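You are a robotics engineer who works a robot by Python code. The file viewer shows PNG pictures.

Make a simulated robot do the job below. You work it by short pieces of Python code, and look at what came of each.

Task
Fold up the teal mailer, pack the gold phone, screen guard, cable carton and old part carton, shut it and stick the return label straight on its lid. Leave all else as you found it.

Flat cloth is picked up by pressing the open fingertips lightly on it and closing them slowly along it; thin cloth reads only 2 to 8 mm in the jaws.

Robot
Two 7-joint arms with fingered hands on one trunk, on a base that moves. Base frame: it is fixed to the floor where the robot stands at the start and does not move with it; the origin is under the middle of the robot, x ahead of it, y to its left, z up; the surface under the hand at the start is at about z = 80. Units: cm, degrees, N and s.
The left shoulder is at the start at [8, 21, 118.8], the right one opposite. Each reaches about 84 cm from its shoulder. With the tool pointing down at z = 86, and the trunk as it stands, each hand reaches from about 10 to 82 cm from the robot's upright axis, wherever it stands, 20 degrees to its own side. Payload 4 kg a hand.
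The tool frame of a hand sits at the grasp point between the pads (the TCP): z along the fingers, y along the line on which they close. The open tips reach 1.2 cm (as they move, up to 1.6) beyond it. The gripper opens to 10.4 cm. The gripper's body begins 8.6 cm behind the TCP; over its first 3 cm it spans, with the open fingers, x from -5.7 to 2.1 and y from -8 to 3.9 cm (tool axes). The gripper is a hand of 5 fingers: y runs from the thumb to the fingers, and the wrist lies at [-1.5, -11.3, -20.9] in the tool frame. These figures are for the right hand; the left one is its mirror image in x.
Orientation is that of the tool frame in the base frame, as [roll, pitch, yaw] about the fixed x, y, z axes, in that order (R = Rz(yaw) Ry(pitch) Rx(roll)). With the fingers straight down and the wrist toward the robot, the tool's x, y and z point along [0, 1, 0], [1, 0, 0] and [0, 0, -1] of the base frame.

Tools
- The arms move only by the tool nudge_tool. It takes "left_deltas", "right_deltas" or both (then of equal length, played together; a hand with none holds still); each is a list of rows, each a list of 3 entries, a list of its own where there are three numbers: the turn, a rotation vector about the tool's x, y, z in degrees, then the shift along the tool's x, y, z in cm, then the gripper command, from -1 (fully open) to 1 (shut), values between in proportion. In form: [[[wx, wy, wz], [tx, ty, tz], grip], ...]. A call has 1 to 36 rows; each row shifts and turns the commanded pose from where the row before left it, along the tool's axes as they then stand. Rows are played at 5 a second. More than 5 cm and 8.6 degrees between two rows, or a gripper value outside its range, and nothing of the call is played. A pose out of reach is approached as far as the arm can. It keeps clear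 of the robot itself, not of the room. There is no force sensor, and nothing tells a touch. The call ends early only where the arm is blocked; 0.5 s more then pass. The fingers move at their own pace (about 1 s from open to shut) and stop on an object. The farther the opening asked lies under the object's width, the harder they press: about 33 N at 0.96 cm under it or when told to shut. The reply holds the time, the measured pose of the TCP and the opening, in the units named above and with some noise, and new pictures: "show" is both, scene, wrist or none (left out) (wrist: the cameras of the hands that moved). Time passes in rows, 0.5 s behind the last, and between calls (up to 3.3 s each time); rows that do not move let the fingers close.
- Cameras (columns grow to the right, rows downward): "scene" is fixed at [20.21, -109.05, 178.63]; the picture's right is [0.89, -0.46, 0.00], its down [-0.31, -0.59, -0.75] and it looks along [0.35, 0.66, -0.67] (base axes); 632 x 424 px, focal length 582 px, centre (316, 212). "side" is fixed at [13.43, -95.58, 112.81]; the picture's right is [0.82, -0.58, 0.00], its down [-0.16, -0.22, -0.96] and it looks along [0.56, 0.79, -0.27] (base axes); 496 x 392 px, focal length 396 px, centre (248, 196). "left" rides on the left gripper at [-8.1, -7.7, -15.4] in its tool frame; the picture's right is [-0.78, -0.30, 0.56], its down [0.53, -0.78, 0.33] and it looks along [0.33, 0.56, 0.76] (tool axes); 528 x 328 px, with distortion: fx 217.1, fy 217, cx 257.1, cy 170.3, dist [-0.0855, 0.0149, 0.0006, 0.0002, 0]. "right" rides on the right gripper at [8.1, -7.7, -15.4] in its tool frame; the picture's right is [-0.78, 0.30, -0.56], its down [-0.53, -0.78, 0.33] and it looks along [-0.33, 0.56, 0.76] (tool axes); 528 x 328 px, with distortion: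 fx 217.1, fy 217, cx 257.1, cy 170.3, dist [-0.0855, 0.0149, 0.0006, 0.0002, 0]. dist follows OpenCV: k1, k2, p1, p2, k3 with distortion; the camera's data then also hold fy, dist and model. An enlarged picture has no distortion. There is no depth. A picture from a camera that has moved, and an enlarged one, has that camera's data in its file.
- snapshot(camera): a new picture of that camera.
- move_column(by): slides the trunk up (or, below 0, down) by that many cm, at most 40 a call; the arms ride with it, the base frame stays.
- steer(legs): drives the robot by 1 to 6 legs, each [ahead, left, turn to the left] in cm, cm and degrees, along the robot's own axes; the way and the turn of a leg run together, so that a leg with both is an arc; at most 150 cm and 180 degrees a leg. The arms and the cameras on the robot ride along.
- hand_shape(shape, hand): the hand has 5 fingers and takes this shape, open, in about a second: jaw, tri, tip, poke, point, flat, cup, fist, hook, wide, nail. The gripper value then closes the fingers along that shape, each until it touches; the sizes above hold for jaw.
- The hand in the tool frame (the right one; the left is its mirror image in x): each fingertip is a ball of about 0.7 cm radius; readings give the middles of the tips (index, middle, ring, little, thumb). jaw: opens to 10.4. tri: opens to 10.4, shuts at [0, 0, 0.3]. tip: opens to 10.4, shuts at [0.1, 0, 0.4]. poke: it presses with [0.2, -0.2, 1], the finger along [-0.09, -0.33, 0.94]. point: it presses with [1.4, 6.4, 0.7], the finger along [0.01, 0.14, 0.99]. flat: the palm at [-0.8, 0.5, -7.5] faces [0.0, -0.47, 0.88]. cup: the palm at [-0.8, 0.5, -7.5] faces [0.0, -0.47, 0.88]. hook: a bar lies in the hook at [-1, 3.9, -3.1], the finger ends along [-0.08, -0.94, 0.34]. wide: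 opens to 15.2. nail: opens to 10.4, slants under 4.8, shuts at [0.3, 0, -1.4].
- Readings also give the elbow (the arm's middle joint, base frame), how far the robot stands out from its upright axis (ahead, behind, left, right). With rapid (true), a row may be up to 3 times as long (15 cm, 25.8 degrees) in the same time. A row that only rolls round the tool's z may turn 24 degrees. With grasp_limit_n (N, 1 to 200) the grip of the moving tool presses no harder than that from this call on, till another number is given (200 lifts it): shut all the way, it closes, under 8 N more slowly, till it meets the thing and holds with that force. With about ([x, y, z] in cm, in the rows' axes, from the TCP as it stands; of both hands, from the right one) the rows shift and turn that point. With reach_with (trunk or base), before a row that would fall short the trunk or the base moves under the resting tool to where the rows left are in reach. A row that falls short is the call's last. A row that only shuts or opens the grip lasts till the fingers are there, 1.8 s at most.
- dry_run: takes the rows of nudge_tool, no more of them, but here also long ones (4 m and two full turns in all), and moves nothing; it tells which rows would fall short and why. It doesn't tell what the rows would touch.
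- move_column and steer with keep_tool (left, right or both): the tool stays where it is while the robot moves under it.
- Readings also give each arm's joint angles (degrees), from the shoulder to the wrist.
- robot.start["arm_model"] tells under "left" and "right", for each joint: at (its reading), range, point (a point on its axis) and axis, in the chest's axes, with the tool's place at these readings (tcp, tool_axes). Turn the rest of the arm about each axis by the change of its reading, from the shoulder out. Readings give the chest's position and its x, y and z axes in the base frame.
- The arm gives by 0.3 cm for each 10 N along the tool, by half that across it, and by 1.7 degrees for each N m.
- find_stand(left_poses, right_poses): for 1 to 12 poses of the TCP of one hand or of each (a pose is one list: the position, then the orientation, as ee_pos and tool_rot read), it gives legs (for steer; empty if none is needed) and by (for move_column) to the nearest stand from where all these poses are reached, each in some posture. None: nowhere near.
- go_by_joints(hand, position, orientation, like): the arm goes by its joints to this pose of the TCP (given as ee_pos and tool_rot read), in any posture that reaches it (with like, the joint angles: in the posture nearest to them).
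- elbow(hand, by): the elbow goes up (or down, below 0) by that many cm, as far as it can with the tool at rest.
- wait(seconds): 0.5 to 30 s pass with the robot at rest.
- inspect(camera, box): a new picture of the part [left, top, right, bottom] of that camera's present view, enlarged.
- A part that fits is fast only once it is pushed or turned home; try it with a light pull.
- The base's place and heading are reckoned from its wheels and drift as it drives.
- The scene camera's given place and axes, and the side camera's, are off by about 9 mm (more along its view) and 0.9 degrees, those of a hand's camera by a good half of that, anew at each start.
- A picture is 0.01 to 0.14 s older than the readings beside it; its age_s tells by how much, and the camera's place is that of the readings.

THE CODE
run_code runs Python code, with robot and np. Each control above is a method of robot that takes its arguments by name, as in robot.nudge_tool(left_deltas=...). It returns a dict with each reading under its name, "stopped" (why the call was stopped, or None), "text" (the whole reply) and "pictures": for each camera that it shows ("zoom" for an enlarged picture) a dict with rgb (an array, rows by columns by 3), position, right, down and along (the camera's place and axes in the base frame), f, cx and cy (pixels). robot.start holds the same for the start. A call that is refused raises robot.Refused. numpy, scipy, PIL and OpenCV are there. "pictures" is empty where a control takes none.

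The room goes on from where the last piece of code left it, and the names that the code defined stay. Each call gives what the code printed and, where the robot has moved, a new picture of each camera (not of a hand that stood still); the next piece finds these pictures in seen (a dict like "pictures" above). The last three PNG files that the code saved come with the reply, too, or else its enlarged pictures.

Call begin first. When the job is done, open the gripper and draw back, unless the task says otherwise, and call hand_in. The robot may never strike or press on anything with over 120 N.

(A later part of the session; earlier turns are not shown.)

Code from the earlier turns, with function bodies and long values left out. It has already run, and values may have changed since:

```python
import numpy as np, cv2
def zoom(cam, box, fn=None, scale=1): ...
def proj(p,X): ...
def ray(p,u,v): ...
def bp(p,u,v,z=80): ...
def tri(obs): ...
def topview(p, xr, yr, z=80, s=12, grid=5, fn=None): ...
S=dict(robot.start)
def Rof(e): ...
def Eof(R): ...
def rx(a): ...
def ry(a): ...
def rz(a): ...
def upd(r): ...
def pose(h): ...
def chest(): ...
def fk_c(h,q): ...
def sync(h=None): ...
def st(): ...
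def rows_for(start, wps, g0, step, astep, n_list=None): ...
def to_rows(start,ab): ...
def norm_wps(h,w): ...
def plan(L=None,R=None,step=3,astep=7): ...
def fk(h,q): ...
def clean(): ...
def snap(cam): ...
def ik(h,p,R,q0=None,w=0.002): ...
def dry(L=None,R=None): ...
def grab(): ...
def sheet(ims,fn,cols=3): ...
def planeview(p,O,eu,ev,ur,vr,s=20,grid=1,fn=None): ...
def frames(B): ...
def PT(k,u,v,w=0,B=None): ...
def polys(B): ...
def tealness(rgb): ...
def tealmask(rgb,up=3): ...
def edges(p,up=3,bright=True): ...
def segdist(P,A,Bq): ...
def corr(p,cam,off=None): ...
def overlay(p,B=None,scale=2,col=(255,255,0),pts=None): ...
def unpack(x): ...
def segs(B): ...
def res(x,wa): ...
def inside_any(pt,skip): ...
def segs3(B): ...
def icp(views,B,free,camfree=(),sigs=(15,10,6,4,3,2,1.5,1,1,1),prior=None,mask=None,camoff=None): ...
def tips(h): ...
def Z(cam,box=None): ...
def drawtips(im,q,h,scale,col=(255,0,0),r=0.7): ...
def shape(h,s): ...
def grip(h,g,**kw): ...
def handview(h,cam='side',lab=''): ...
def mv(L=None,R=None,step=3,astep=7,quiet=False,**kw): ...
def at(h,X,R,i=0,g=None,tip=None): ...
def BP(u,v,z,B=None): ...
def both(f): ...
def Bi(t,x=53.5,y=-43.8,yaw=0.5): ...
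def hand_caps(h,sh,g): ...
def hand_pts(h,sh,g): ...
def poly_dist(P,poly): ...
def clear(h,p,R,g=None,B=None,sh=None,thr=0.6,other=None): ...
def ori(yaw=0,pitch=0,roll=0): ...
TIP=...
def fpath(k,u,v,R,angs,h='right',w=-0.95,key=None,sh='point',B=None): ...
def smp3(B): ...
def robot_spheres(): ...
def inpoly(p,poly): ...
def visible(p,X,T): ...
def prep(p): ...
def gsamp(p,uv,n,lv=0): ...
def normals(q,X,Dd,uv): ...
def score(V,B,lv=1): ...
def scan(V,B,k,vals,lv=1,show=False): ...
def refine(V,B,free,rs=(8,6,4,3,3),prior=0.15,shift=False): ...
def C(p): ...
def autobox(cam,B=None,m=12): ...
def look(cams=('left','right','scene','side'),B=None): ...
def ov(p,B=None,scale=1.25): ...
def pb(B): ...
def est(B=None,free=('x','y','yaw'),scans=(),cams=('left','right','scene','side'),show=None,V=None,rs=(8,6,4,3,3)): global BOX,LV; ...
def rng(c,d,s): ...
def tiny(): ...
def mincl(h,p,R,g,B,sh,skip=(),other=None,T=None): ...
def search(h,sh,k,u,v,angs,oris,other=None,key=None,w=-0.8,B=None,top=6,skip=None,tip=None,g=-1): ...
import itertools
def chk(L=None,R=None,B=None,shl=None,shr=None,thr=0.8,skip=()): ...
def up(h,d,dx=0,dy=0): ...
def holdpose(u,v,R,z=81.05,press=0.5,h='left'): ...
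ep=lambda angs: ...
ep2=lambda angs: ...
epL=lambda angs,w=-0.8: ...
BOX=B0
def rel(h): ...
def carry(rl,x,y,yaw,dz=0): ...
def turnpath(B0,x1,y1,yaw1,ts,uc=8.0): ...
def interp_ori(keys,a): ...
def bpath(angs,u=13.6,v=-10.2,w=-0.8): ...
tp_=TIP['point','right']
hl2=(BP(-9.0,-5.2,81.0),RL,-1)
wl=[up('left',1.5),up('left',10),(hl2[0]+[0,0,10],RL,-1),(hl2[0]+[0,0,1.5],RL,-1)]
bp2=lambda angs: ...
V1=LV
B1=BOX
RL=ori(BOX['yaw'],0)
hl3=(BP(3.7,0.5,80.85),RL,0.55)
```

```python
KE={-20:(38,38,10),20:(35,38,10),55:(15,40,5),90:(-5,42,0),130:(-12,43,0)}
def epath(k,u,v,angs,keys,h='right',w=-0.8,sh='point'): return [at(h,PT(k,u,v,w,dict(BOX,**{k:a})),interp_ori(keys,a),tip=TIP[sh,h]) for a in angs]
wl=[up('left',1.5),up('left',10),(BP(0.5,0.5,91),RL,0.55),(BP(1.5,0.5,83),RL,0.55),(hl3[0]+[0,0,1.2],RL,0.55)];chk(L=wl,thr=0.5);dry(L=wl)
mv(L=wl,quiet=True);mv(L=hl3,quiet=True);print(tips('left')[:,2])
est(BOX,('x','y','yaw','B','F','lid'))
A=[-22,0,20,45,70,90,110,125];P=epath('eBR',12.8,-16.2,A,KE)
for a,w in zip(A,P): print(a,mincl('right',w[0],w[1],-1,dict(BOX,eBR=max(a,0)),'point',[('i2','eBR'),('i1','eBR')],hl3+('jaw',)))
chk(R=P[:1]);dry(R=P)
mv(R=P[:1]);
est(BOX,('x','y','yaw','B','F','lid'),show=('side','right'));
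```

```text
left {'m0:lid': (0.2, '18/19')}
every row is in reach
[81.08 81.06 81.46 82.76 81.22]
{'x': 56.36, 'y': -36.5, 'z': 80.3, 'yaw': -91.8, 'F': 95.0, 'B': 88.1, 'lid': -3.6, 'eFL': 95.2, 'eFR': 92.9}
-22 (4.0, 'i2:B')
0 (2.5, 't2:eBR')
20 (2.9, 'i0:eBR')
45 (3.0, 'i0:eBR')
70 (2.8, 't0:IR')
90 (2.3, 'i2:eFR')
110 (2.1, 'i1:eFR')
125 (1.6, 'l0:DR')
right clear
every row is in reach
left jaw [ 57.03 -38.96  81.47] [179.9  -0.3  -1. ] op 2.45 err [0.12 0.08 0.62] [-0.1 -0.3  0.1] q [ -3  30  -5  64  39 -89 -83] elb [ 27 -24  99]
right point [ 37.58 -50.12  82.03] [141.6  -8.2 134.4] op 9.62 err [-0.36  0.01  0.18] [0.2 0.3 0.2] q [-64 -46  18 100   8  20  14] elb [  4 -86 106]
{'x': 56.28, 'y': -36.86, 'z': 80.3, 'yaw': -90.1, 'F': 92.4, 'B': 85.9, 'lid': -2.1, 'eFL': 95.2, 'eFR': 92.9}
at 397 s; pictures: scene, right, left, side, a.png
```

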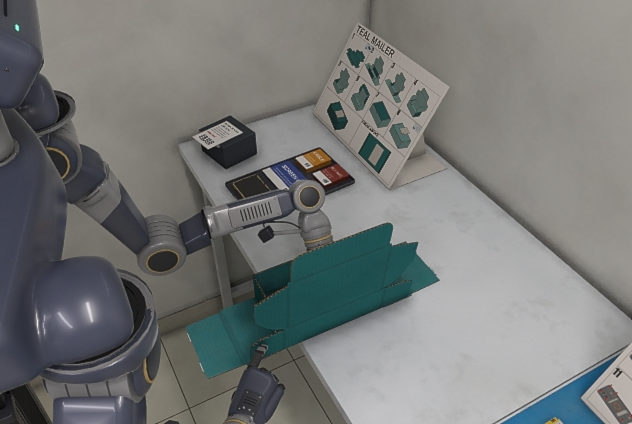

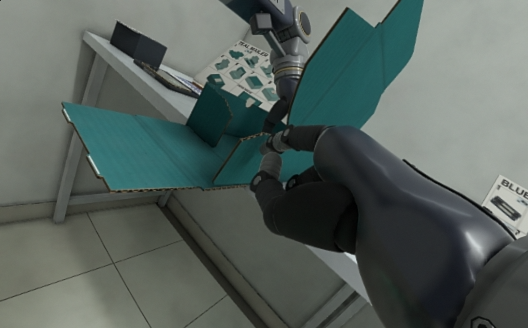

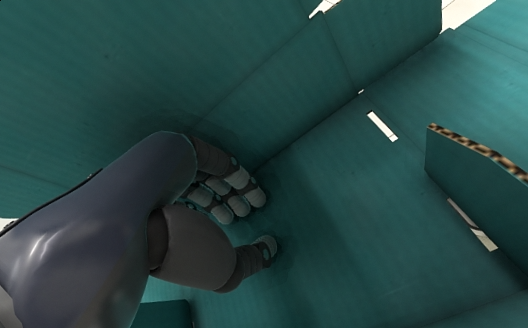

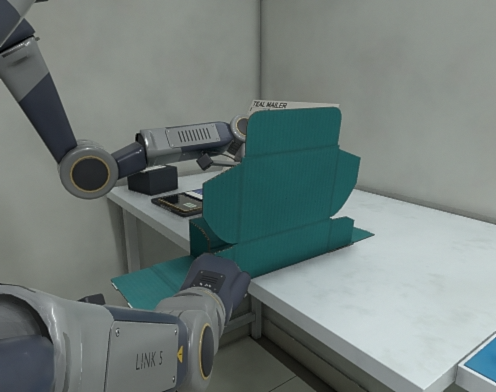

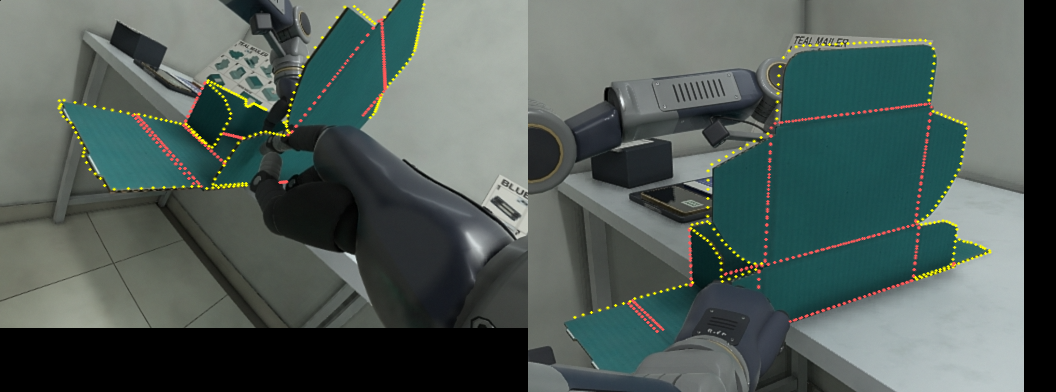

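```python
V=look()
B=dict(BOX,lid=0,tuck=0)
for k,vals in [('y',rng(B['y'],1.6,.2)),('x',rng(B['x'],1,.2)),('yaw',rng(B['yaw'],3,.5)),('B',rng(85,10,1)),('lid',rng(0,8,1)),('y',rng(B['y'],1.6,.2))]: B=scan(V,B,k,vals,lv=0)
pb(B)
B,ws=refine(V,B,['x','y','yaw','z','roll','pitch','B','lid','tuck','F','eBR','eBL','DR','DL','SR'],shift=True,rs=(5,4,3,3));pb(B);print(ws)
sheet([ov(p,B,1.3) for p in V],'a.png',2)
```

```text
{'x': 56.48, 'y': -36.86, 'z': 80.3, 'yaw': -89.6, 'F': 92.4, 'B': 85.0, 'eFL': 95.2, 'eFR': 92.9}
{'x': 56.44, 'y': -36.8, 'z': 80.13, 'yaw': -89.7, 'roll': -0.1, 'pitch': 0.4, 'F': 91.0, 'B': 85.7, 'lid': -0.7, 'tuck': -1.8, 'eFL': 95.2, 'eBL': -1.6, 'DL': -0.5, 'eFR': 92.9, 'eBR': 2.0, 'SR': 0.5, 'DR': 0.3}
[ 0.04 -0.02 -0.16]
at 397 s; pictures: a.png
```

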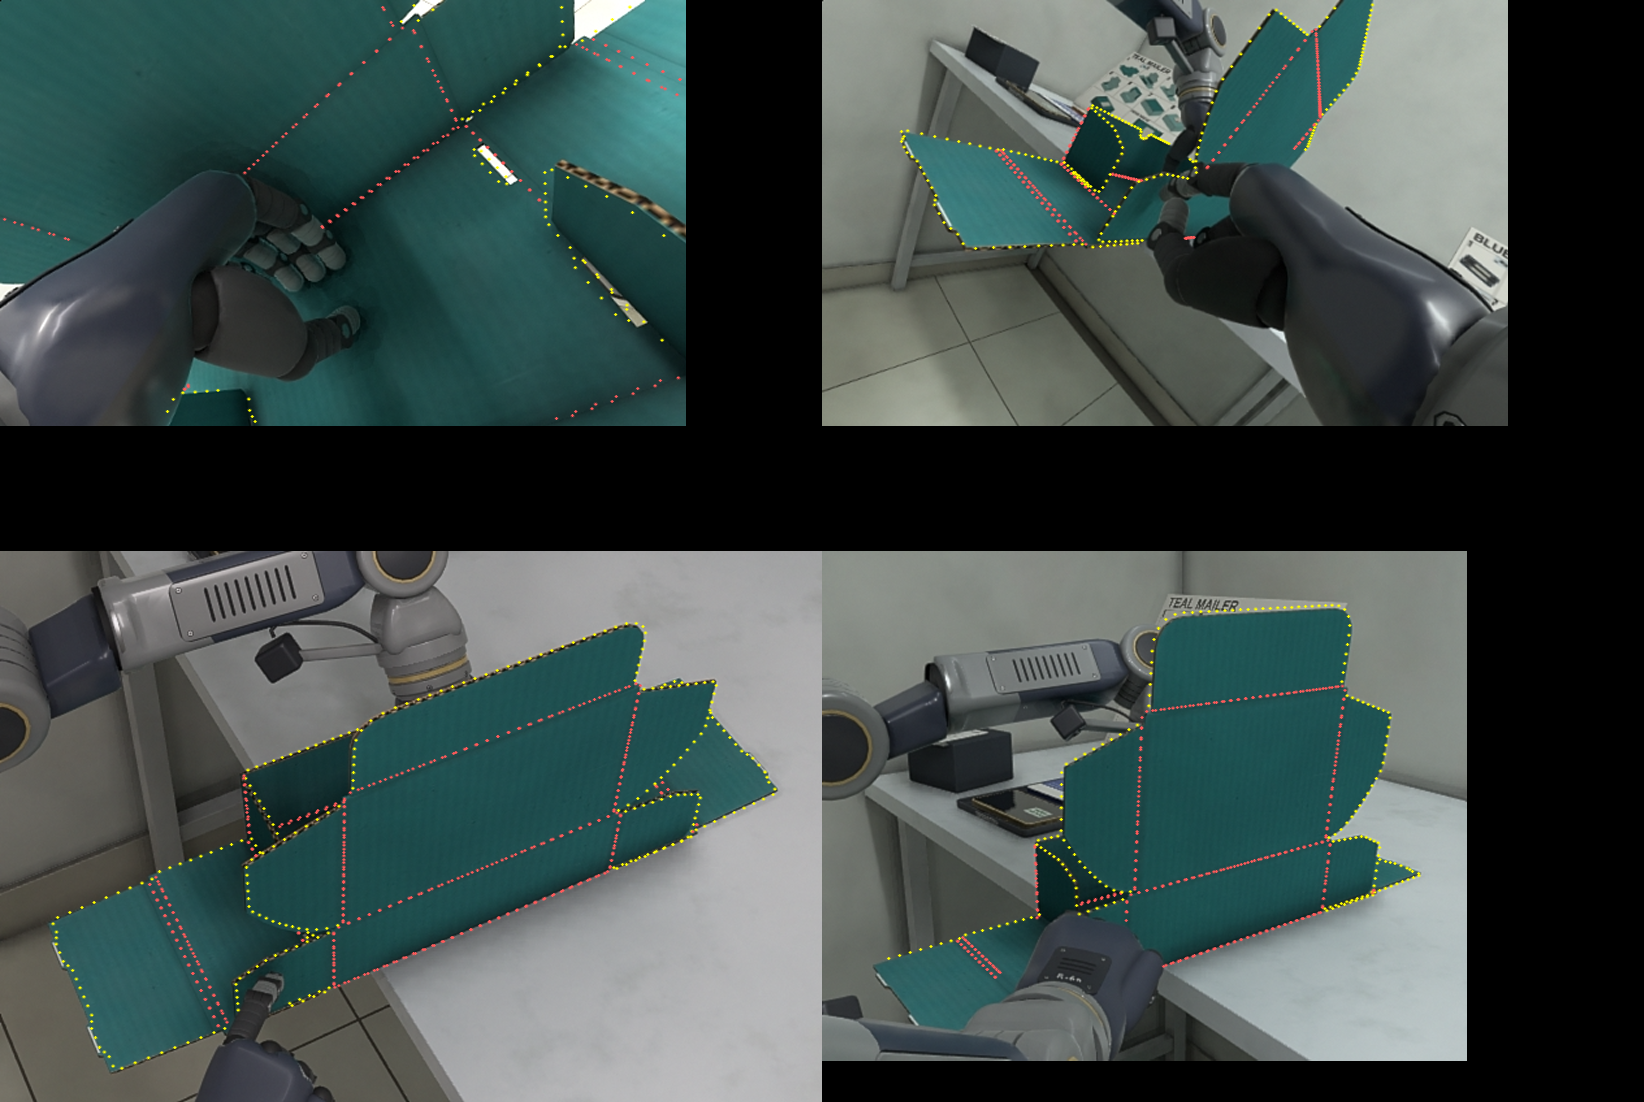

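```python
BOX=dict(B,z=80.2,roll=0,pitch=0,eBL=0,eBR=0,DL=0,DR=0,SR=0,lid=-1,tuck=0)
RL=ori(BOX['yaw'],0);hl3=(BP(3.8,0.5,80.85),RL,0.55)
mv(L=[up('left',1.3),(hl3[0]+[0,0,1.3],RL),hl3],quiet=True,step=1)
est(BOX,('x','y','yaw','B','lid'),rs=(4,3,3))
ebp=lambda A:epath('eBR',12.8,-16.2,A,KE)
mv(R=ebp(range(-20,81,10)),step=1.0,astep=4)
est(dict(BOX,eBR=80),('x','y','yaw','B','eBR'),[('B',rng(87,6,1)),('eBR',rng(50,50,4))],show=('left','scene'));
```

```text
{'x': 56.59, 'y': -37.21, 'z': 80.2, 'yaw': -90.8, 'F': 91.0, 'B': 85.3, 'lid': -0.3, 'eFL': 95.2, 'eFR': 92.9}
left jaw [ 57.05 -40.56  81.51] [179.4   0.    0.2] op 2.54 err [ 0.1  -0.01  0.66] [-0.6 -0.  -0.1] q [ -5  31  -5  64  40 -87 -80] elb [ 27 -24  99]
right point [ 38.68 -42.01  82.3 ] [138.6  -1.3  91.9] op 0.0 err [-0.52 -0.14  0.22] [0.2 0.  0.2] q [ 15 -40 -47  86  39  42 -56] elb [ -6 -62 104]
{'x': 56.83, 'y': -38.11, 'z': 80.2, 'yaw': -94.0, 'F': 91.0, 'B': 83.0, 'lid': -0.3, 'eFL': 95.2, 'eFR': 92.9, 'eBR': 77.2}
at 404 s; pictures: scene, right, left, side, a.png
```

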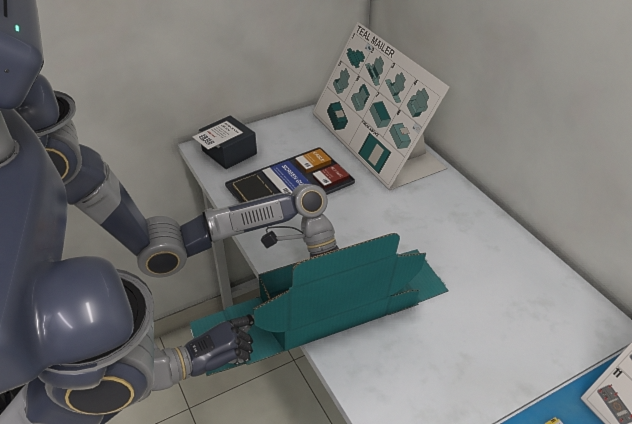

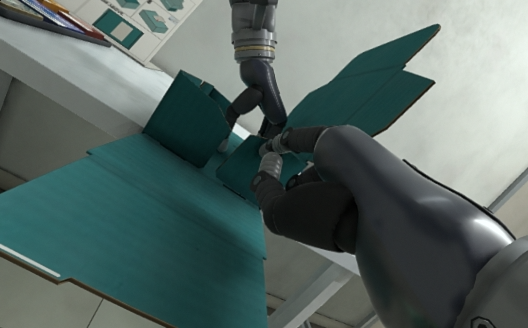

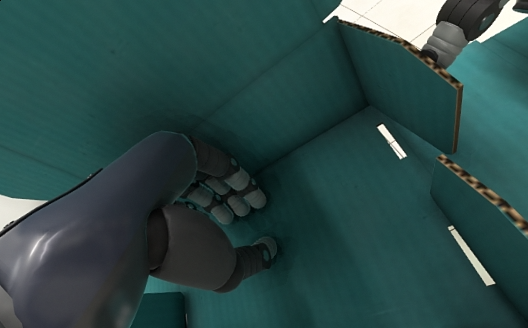

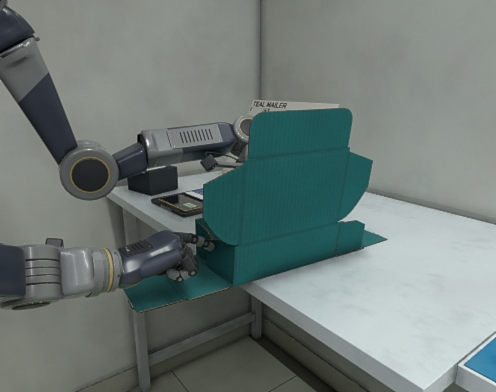

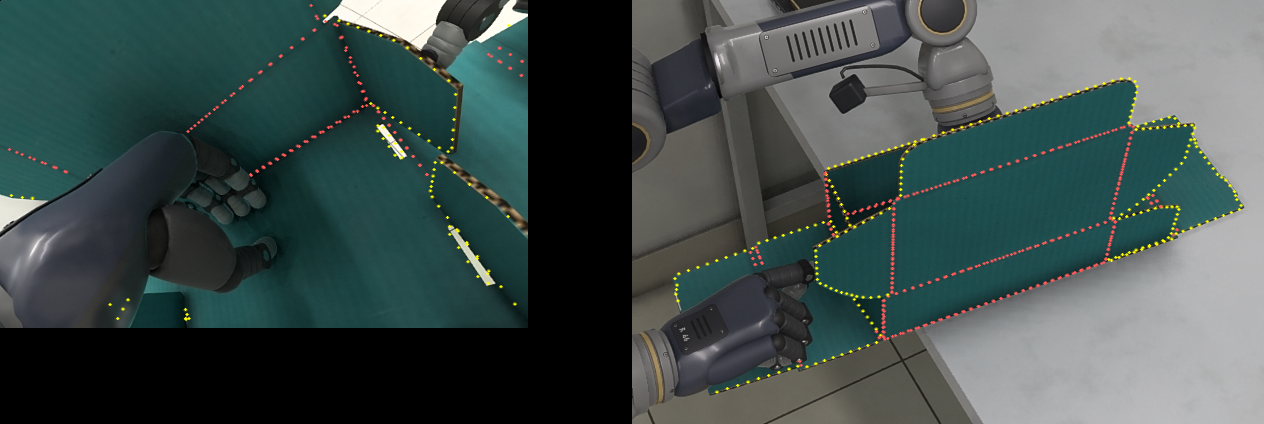

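```python
mv(R=ebp([85,95,105,115,123]),step=1.2,astep=4,quiet=True)
V1=look(('left','right'))
mv(R=ebp([110,95,80,65]),step=1.5,astep=6,quiet=True)
B1=est(dict(BOX,eBR=122),('x','y','yaw','B','eBR'),[('B',rng(80,8,1)),('eBR',rng(120,16,2))],V=V1)
est(dict(BOX,eBR=90,B=84),('x','y','yaw','B','lid','eBR','F','eFR'),[('B',rng(85,6,1)),('eBR',rng(90,20,2))]);
sheet([ov(V1[0],B1,1),ov(LV[0],BOX,1)],'a.png',2)
```

```text
{'x': 56.86, 'y': -38.03, 'z': 80.2, 'yaw': -93.6, 'F': 91.0, 'B': 84.3, 'lid': -0.3, 'eFL': 95.2, 'eFR': 92.9, 'eBR': 123.9}
{'x': 56.81, 'y': -38.17, 'z': 80.2, 'yaw': -94.1, 'F': 92.1, 'B': 84.8, 'lid': -1.0, 'eFL': 95.2, 'eFR': 93.2, 'eBR': 78.6}
at 408 s; pictures: scene, right, side, a.png
```

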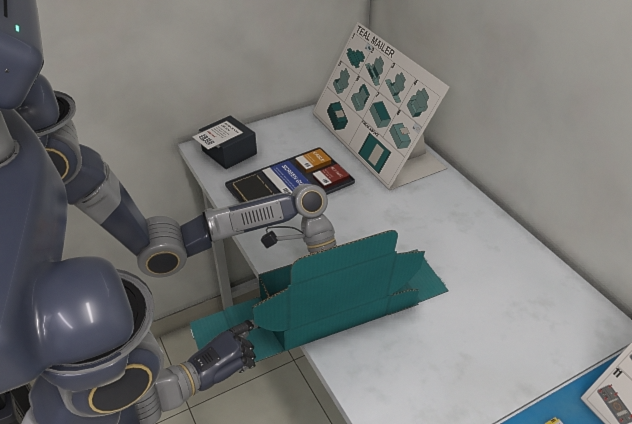

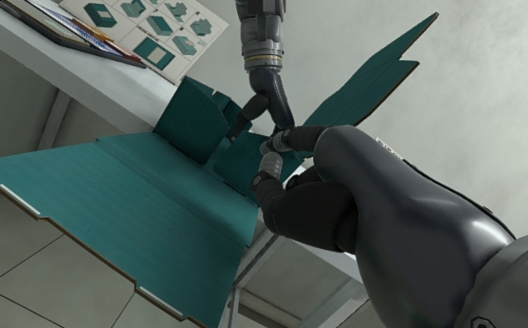

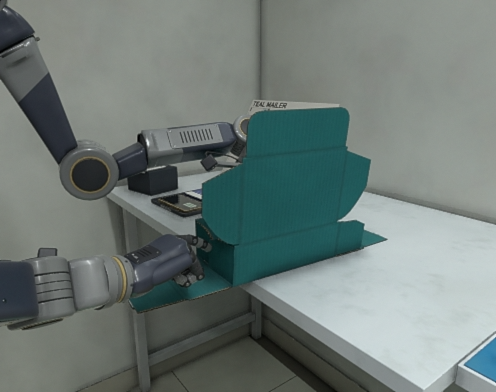

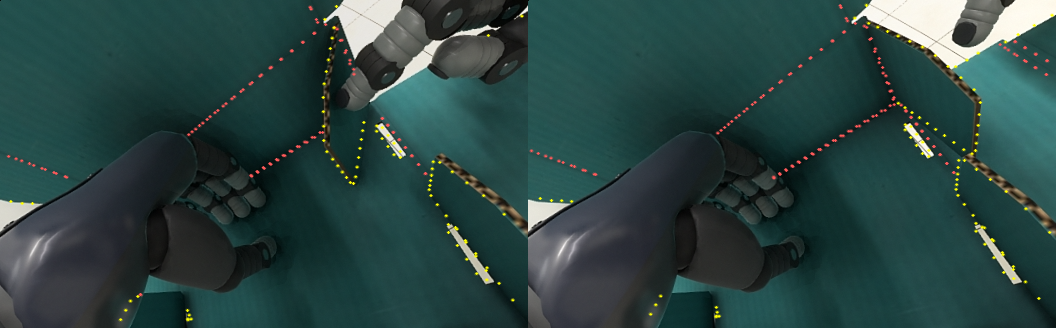

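```python
KE[140]=(-15,45,0)
for a,w in zip((125,136),ebp((125,136))): print(a,mincl('right',w[0],w[1],-1,dict(BOX,eBR=a),'point',[('i2','eBR'),('i1','eBR')],hl3+('jaw',)))
mv(R=ebp([78,92,105,115,125,134]),step=1.2,astep=4,quiet=True)
V1=look(('left','right'))
mv(R=ebp([120,105,90,75,65]),step=1.5,astep=6,quiet=True)
B1=est(dict(BOX,eBR=132),('x','y','yaw','B','eBR'),[('B',rng(80,8,1)),('eBR',rng(132,16,2))],V=V1)
est(dict(BOX,eBR=90,B=84),('x','y','yaw','B','lid','eBR','F','eFR'),[('B',rng(85,6,1)),('eBR',rng(90,20,2))]);
sheet([ov(V1[0],B1,1),ov(LV[0],BOX,1)],'a.png',2)
```

```text
125 (1.3, 'l0:DR')
136 (1.1, 'l0:DR')
{'x': 56.75, 'y': -37.89, 'z': 80.2, 'yaw': -93.6, 'F': 92.1, 'B': 85.0, 'lid': -1.0, 'eFL': 95.2, 'eFR': 93.2, 'eBR': 132.1}
{'x': 56.86, 'y': -38.15, 'z': 80.2, 'yaw': -94.2, 'F': 92.1, 'B': 85.4, 'lid': -1.4, 'eFL': 95.2, 'eFR': 92.6, 'eBR': 88.5}
at 413 s; pictures: scene, side, a.png
```

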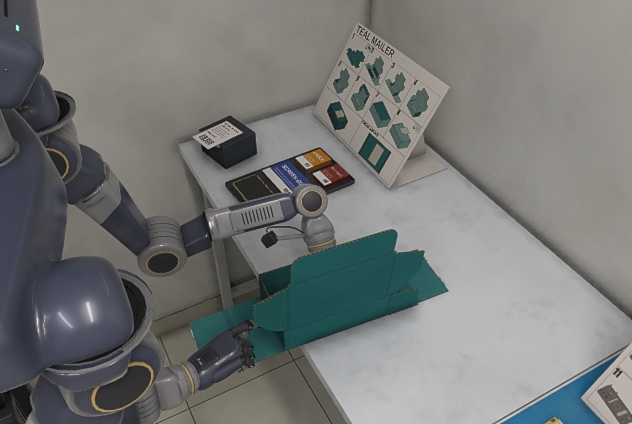

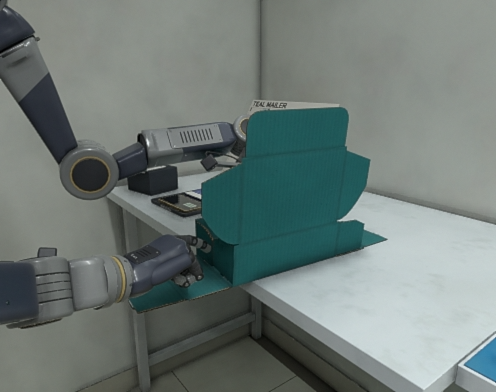

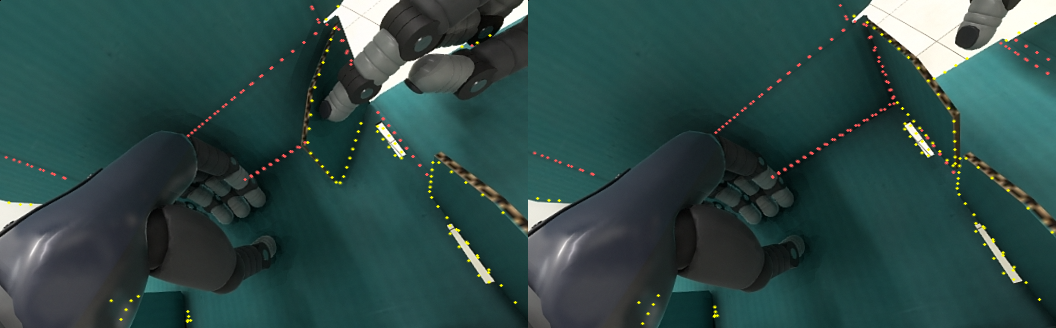

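```python
RL=ori(BOX['yaw'],0)
mv(L=up('left',1.5),quiet=True);grip('left',0.35)
hl4=(BP(-2.9,1.2,80.8),RL,0.35);print(clear('left',*hl4,B=dict(BOX,F=88),thr=0.3))
mv(L=[(BP(-2.0,1.2,82.3),RL),(BP(-2.3,1.2,81.5),RL),hl4],step=1.2,quiet=True)
est(BOX,('x','y','yaw','B','lid','eBR','F','eFR','eFL'),[('F',rng(90,6,1))])
for angs in ((-10,0,15),(30,60),(75,90)):
    print(angs);search('right','point','IR',4.5,-25.0,angs,itertools.product((30,45,60),(20,30,40,50),(0,-20,20)),other=hl4+('jaw',),top=3,key='SR')
sheet([ov(LV[0],BOX,1),ov(LV[2],BOX,1)],'a.png',2)
```

```text
{'i2:base': -0.5, 'm2:base': -0.5, 't2:base': -0.5, 'r2:base': -0.1, 't1:F': 0.2, 't0:F': -0.3, 'i2:table': -0.4, 'm2:table': -0.4, 't2:table': -0.3, 'r2:table': 0.0}
{'x': 56.87, 'y': -38.33, 'z': 80.2, 'yaw': -94.4, 'F': 83.7, 'B': 86.2, 'lid': -0.8, 'eFL': 90.0, 'eFR': 91.9, 'eBR': 86.3}
(-10, 0, 15)
((0.4, 't2:IR', 0), (45, 20, -20))
((0.4, 't2:IR', 15), (60, 20, 20))
((0.3, 't2:IR', 15), (30, 20, 0))
(30, 60)
((0.7, 'i0:IR', 30), (30, 50, -20))
((0.5, 'i0:IR', 30), (45, 50, -20))
((0.3, 'i0:IR', 30), (30, 40, -20))
(75, 90)
((-0.8, 'm1:DR', 90), (30, 30, -20))
((-0.8, 'i0:DR', 90), (30, 30, 20))
((-0.8, 'i0:DR', 90), (30, 40, 20))
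at 416 s; pictures: scene, left, side, a.png
```

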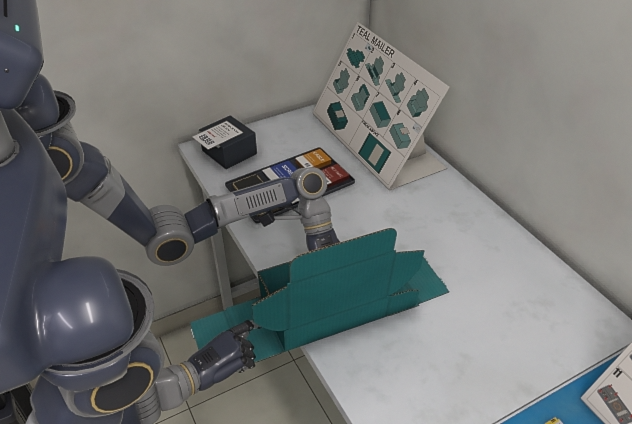

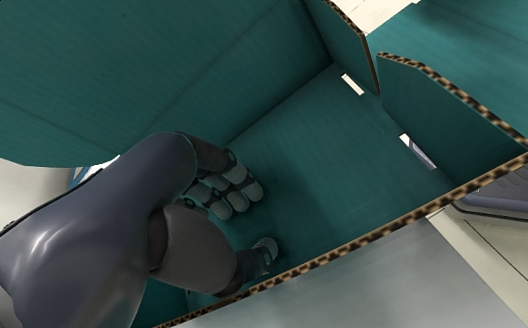

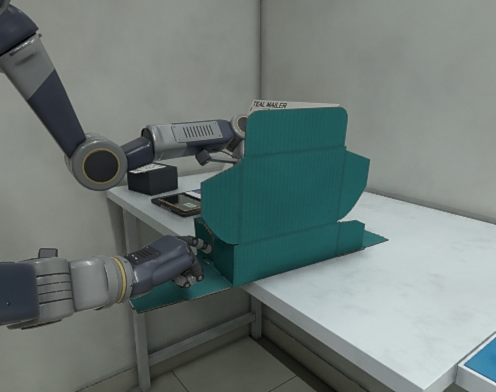

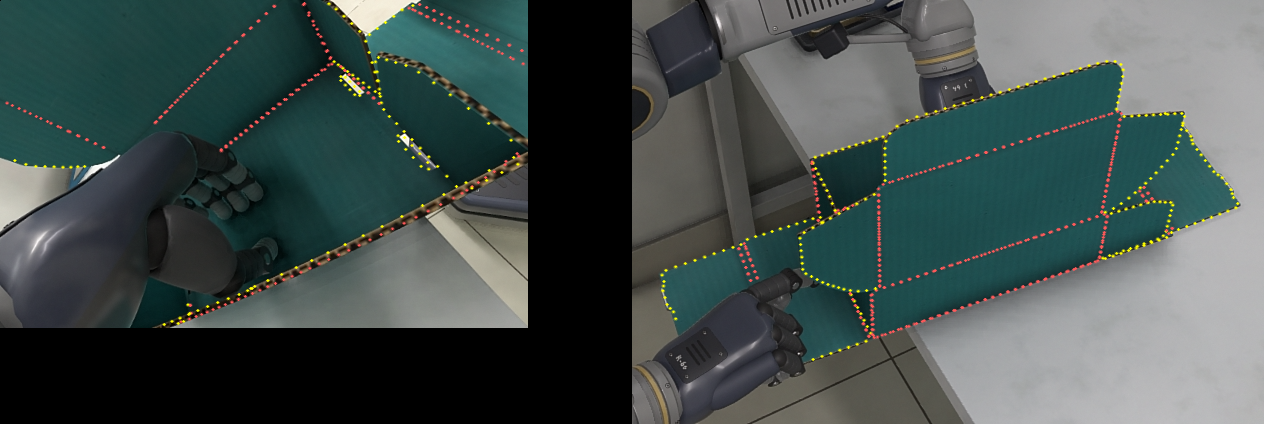

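```python
KS={0:(42,45,-10),30:(28,45,-10),60:(8,40,0),90:(-4,32,0)}
def spath(A): return [at('right',PT('IR',np.interp(a,[0,30,60,90],[4.8,3.5,1.0,0]),-25.3,-0.8,dict(BOX,SR=a)),interp_ori(KS,a),tip=tp_) for a in A]
A=[0,15,30,45,60,75,88]
for a,w in zip(A,spath(A)): print(a,clear('right',*w,B=dict(BOX,SR=a),other=hl4,thr=0.5))
R0=interp_ori(KS,0)
pre=[at('right',BP(4,-20,88),ori(10,38,0),tip=tp_),at('right',BP(13,-23,88),ori(35,40,0),tip=tp_),at('right',BP(13,-25,84),R0,tip=tp_),at('right',BP(12,-25.3,75.5),R0,tip=tp_),at('right',BP(4.8,-25.3,75.5),R0,tip=tp_)]
chk(R=pre);dry(R=pre+spath(A))
```

```text
0 {'i2:IR': -0.5, 'i1:IR': -0.9, 'i0:IR': 0.0}
15 {'i2:IR': -0.3, 'i1:IR': -0.6, 'i0:IR': 0.1}
30 {'i2:IR': -0.2, 'i1:IR': -0.0, 'i0:IR': 0.4}
45 {'i2:IR': -0.2, 'i1:IR': 0.2}
60 {'i2:IR': -0.2, 'i1:IR': 0.5}
75 {'i2:IR': -0.2}
88 {'i2:IR': -0.2}
right clear
every row is in reach
at 416 s; pictures: scene, side
```

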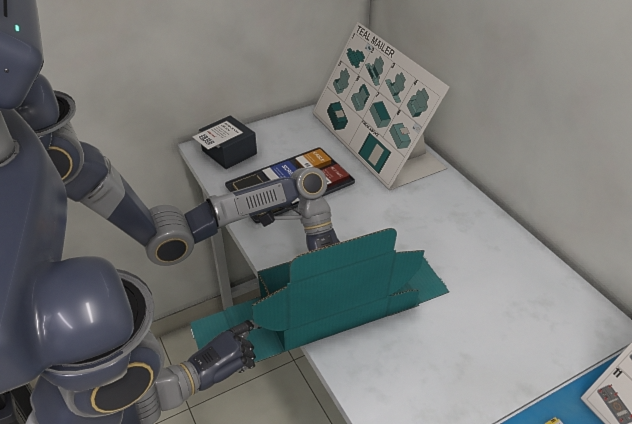

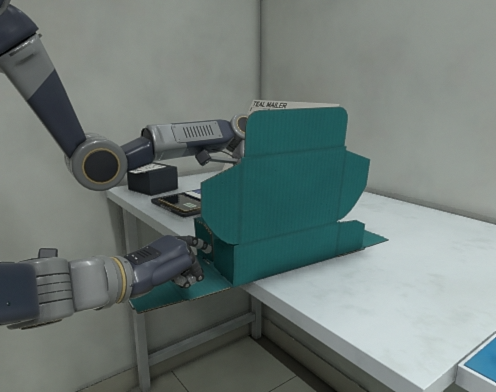

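```python
mv(R=pre,astep=8,quiet=True)
mv(R=spath([-8,0,10,20,30,40,50,60]),step=1.5,astep=5)
est(dict(BOX,SR=60),('x','y','yaw','B','F','SR','IR','eBR','eFR'),[('SR',rng(58,14,2)),('IR',rng(6,20,2)),('SR',rng(58,14,1))],show=('left','scene'));
```

```text
left jaw [ 58.42 -35.24  81.43] [179.4   0.2  -4.4] op 3.46 err [0.17 0.14 0.63] [-0.6  0.2 -0.2] q [  1  34  -5  58  40 -92 -91] elb [ 29 -23 100]
right point [ 33.17 -39.95  88.17] [140.2   0.   98.1] op 9.56 err [-0.35 -0.09  0.21] [-0.   0.2  0.1] q [ -6 -40 -51  99  61  50 -79] elb [ -6 -69 104]
{'x': 56.83, 'y': -38.4, 'z': 80.2, 'yaw': -94.3, 'F': 82.6, 'B': 86.2, 'lid': -0.8, 'eFL': 90.0, 'eFR': 92.7, 'eBR': 88.3, 'SR': 57.7, 'IR': 9.8}
at 423 s; pictures: scene, right, side, a.png
```

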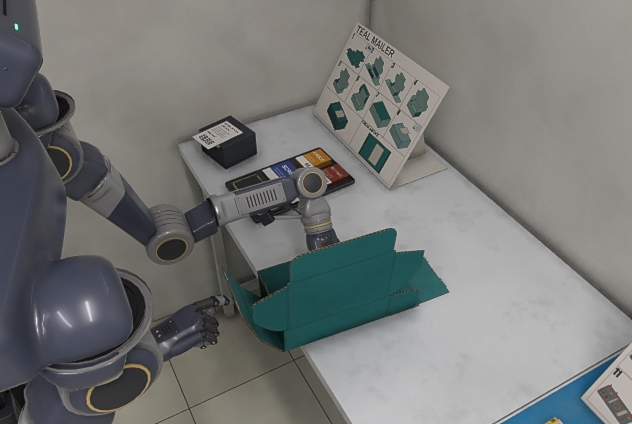

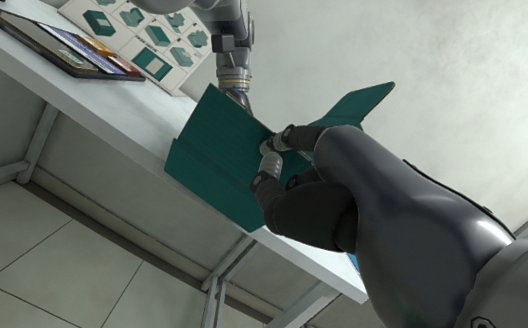

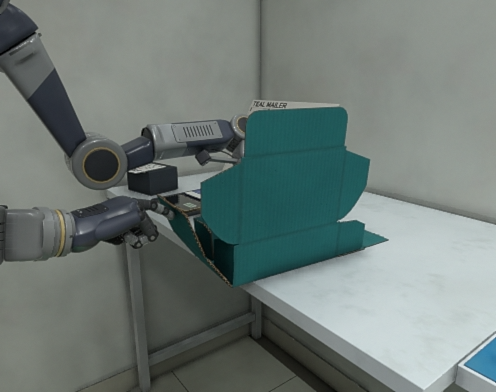

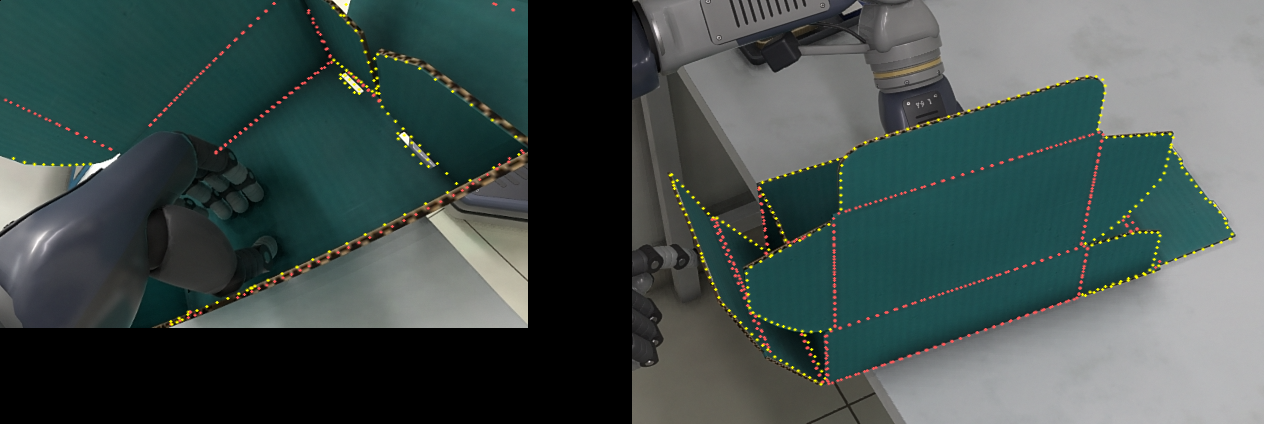

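```python
def side_state(n,s,phi,B=None,ft=0.5): return dict(B or BOX,**{'S'+n:s,'T'+n:phi*ft,'I'+n:phi*(1-ft)})
Rr_=ori(BOX['yaw']+90,30)
ST=[(68,11),(78,13),(88,16),(90,30),(90,45),(90,60),(90,75)]
P=[at('right',PT('IR',0.3,-25.3,-0.8,side_state('R',*s)),interp_ori(KS,s[0]),tip=tp_) for s in ST]
for s,w in zip(ST,P): print(s,clear('right',*w,B=side_state('R',*s),other=hl4,thr=0.5))
dry(R=P)
mv(R=P[:5],step=1.2,astep=5)
est(side_state('R',90,45),('x','y','yaw','B','F','SR','TR','IR'),[('SR',rng(88,8,2)),('IR',rng(22,20,2))],show=('left','scene','right','side'));
```

```text
(68, 11) {'i2:IR': -0.1}
(78, 13) {'i2:IR': -0.2}
(88, 16) {'i2:IR': -0.1}
(90, 30) {'i2:IR': -0.1}
(90, 45) {'i2:IR': -0.1}
(90, 60) {'i2:IR': -0.1}
(90, 75) {'i2:IR': -0.2}
every row is in reach
left jaw [ 58.41 -35.3   81.4 ] [179.4   0.2  -4.4] op 3.46 err [0.16 0.08 0.6 ] [-0.6  0.2 -0.2] q [  1  34  -5  58  40 -92 -91] elb [ 29 -23 100]
right point [ 43.36 -38.94  89.85] [148.2   0.2  86.2] op 9.56 err [-0.28  0.16  0.09] [-0.2  0.2  0.2] q [  28  -33  -74   99   84   50 -106] elb [ -2 -59 101]
{'x': 56.87, 'y': -38.36, 'z': 80.2, 'yaw': -94.4, 'F': 82.6, 'B': 86.2, 'lid': -0.8, 'eFL': 90.0, 'eFR': 92.7, 'eBR': 88.3, 'SR': 89.6, 'TR': 4.3, 'IR': 38.1}
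at 426 s; pictures: scene, right, side, a.png
```

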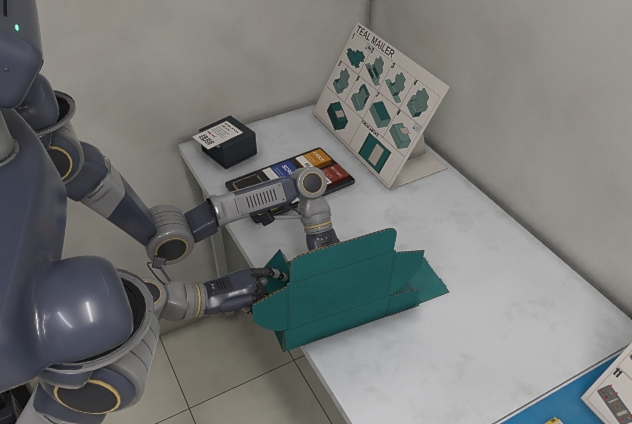

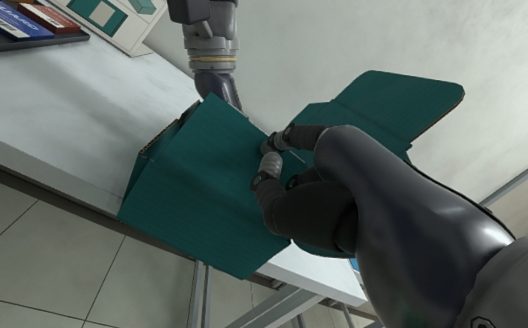

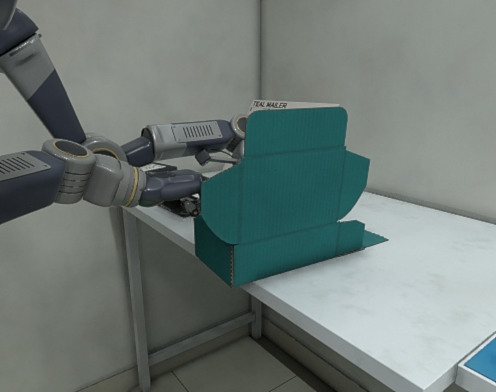

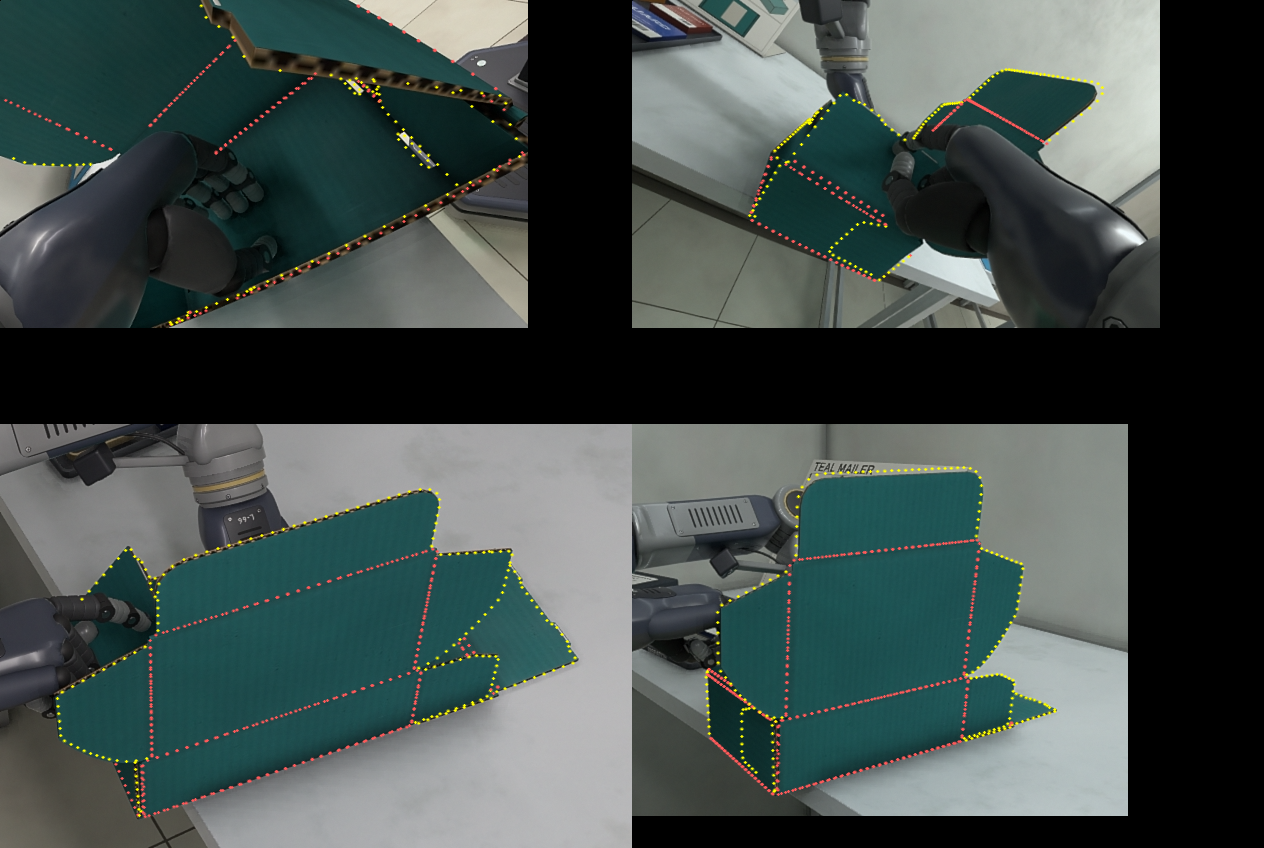

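```python
back=[at('right',PT('IR',0.3,-25.3,-0.8,side_state('R',*s)),ori(-4,30),tip=tp_) for s in [(90,25),(85,12),(70,8),(55,5),(42,3)]]
dry(R=back)
mv(R=back,step=1.5,quiet=True)
est(side_state('R',58,10),('x','y','yaw','B','F','SR','IR'),[('SR',rng(58,20,2)),('IR',rng(6,16,2)),('SR',rng(58,20,1))],show=('scene','right'));st()
```

```text
every row is in reach
{'x': 56.91, 'y': -38.32, 'z': 80.2, 'yaw': -94.5, 'F': 82.4, 'B': 86.3, 'lid': -0.8, 'eFL': 90.0, 'eFR': 92.7, 'eBR': 88.3, 'SR': 58.4, 'TR': 5.0, 'IR': 1.3}
left jaw [ 58.4  -35.31  81.4 ] [179.4  -0.1  -4.3] op 3.46 err [0.15 0.07 0.6 ] [-0.6 -0.1 -0.1] q [  1  34  -5  58  40 -92 -91] elb [ 29 -22 100]
right point [ 29.58 -37.86  86.36] [150.2  -0.1  86.3] op 9.56 err [-0.21  0.13  0.14] [0.1 0.2 0.3] q [  2 -30 -76  92  83  78 -89] elb [ -1 -67 100]
at 429 s; pictures: scene, right, side, a.png
```

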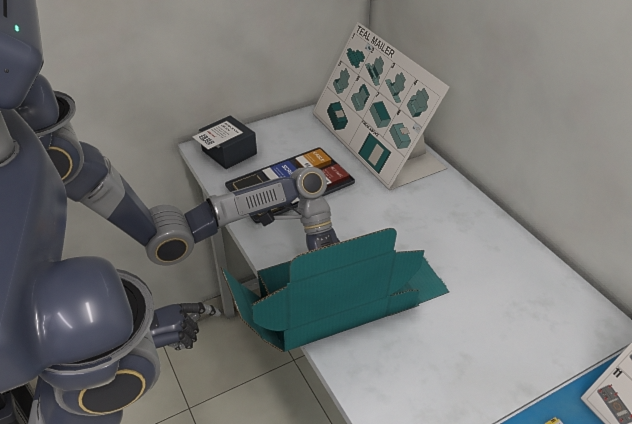

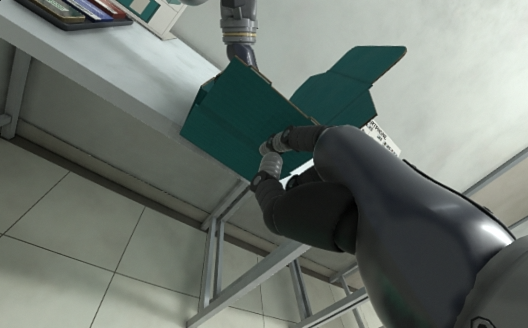

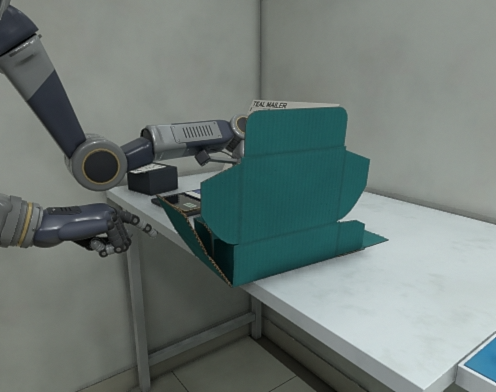

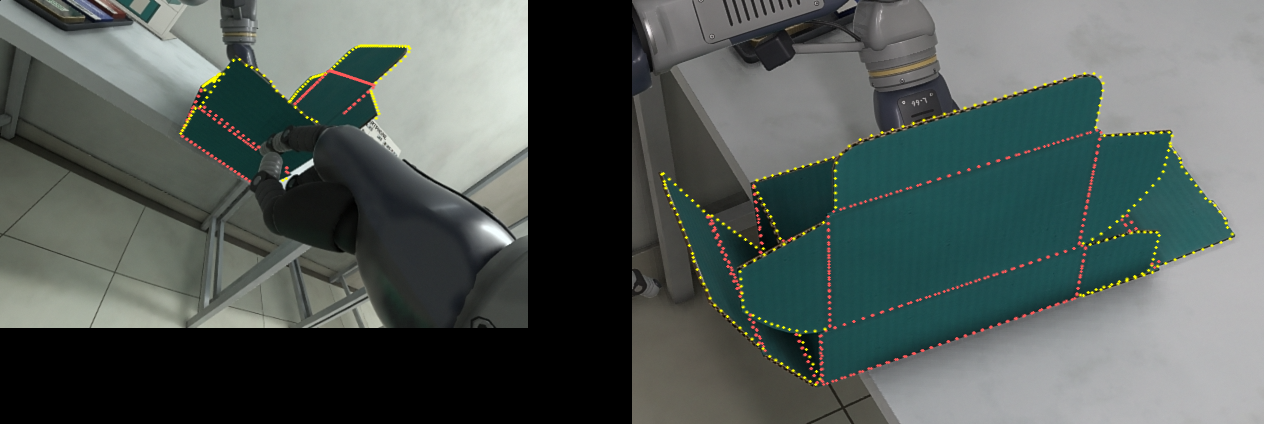

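```python
mv(L=[(BP(-1.5,1.2,82.5),RL),(BP(-1.0,1.2,84.5),RL)],quiet=True)
r=upd(robot.steer(legs=[[-8,9,0]],keep_tool='both'));print(r['stopped'],S['robot x, y, heading'],S['chest position'],S['chest axes'][2]);st();sync()
V=look();B=refine(V[:2],BOX,['x','y','yaw','F','SR'],rs=(14,10,6,4,3));pb(B)
B,ws=refine(V,B,['x','y','yaw','F','B','SR','IR','eBR','eFR'],shift=True,rs=(10,8,6,4,3));pb(B);print(ws)
sheet([ov(p,B,1) for p in V[:2]],'a.png',2)
```

```text
None [-1.7, -35.76, 0.9] [0.71, -35.61, 125.88] [0.0199, 0.0001, 0.9998]
left jaw [ 58.54 -37.18  84.53] [179.6   0.8  -4.5] op 3.52 err [0.37 0.24 0.03] [-0.3  0.8 -0.3] q [-12  58  -5  25  42 -79 -88] elb [ 30 -19 108]
right point [ 29.9  -38.05  86.36] [150.3   0.   86.5] op 9.56 err [ 0.11 -0.06  0.14] [0.  0.3 0.5] q [-13 -34 -42 107  89  57 -94] elb [-10 -62 101]
{'x': 56.96, 'y': -38.44, 'z': 80.2, 'yaw': -94.2, 'F': 82.6, 'B': 86.3, 'lid': -0.8, 'eFL': 90.0, 'eFR': 92.7, 'eBR': 88.3, 'SR': 57.0, 'TR': 5.0, 'IR': 1.3}
{'x': 56.91, 'y': -38.44, 'z': 80.2, 'yaw': -94.2, 'F': 83.2, 'B': 86.4, 'lid': -0.8, 'eFL': 90.0, 'eFR': 93.0, 'eBR': 89.4, 'SR': 59.1, 'TR': 5.0, 'IR': 0.1}
[ 0.05 -0.01  0.02]
at 433 s; pictures: scene, right, left, side, a.png
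```

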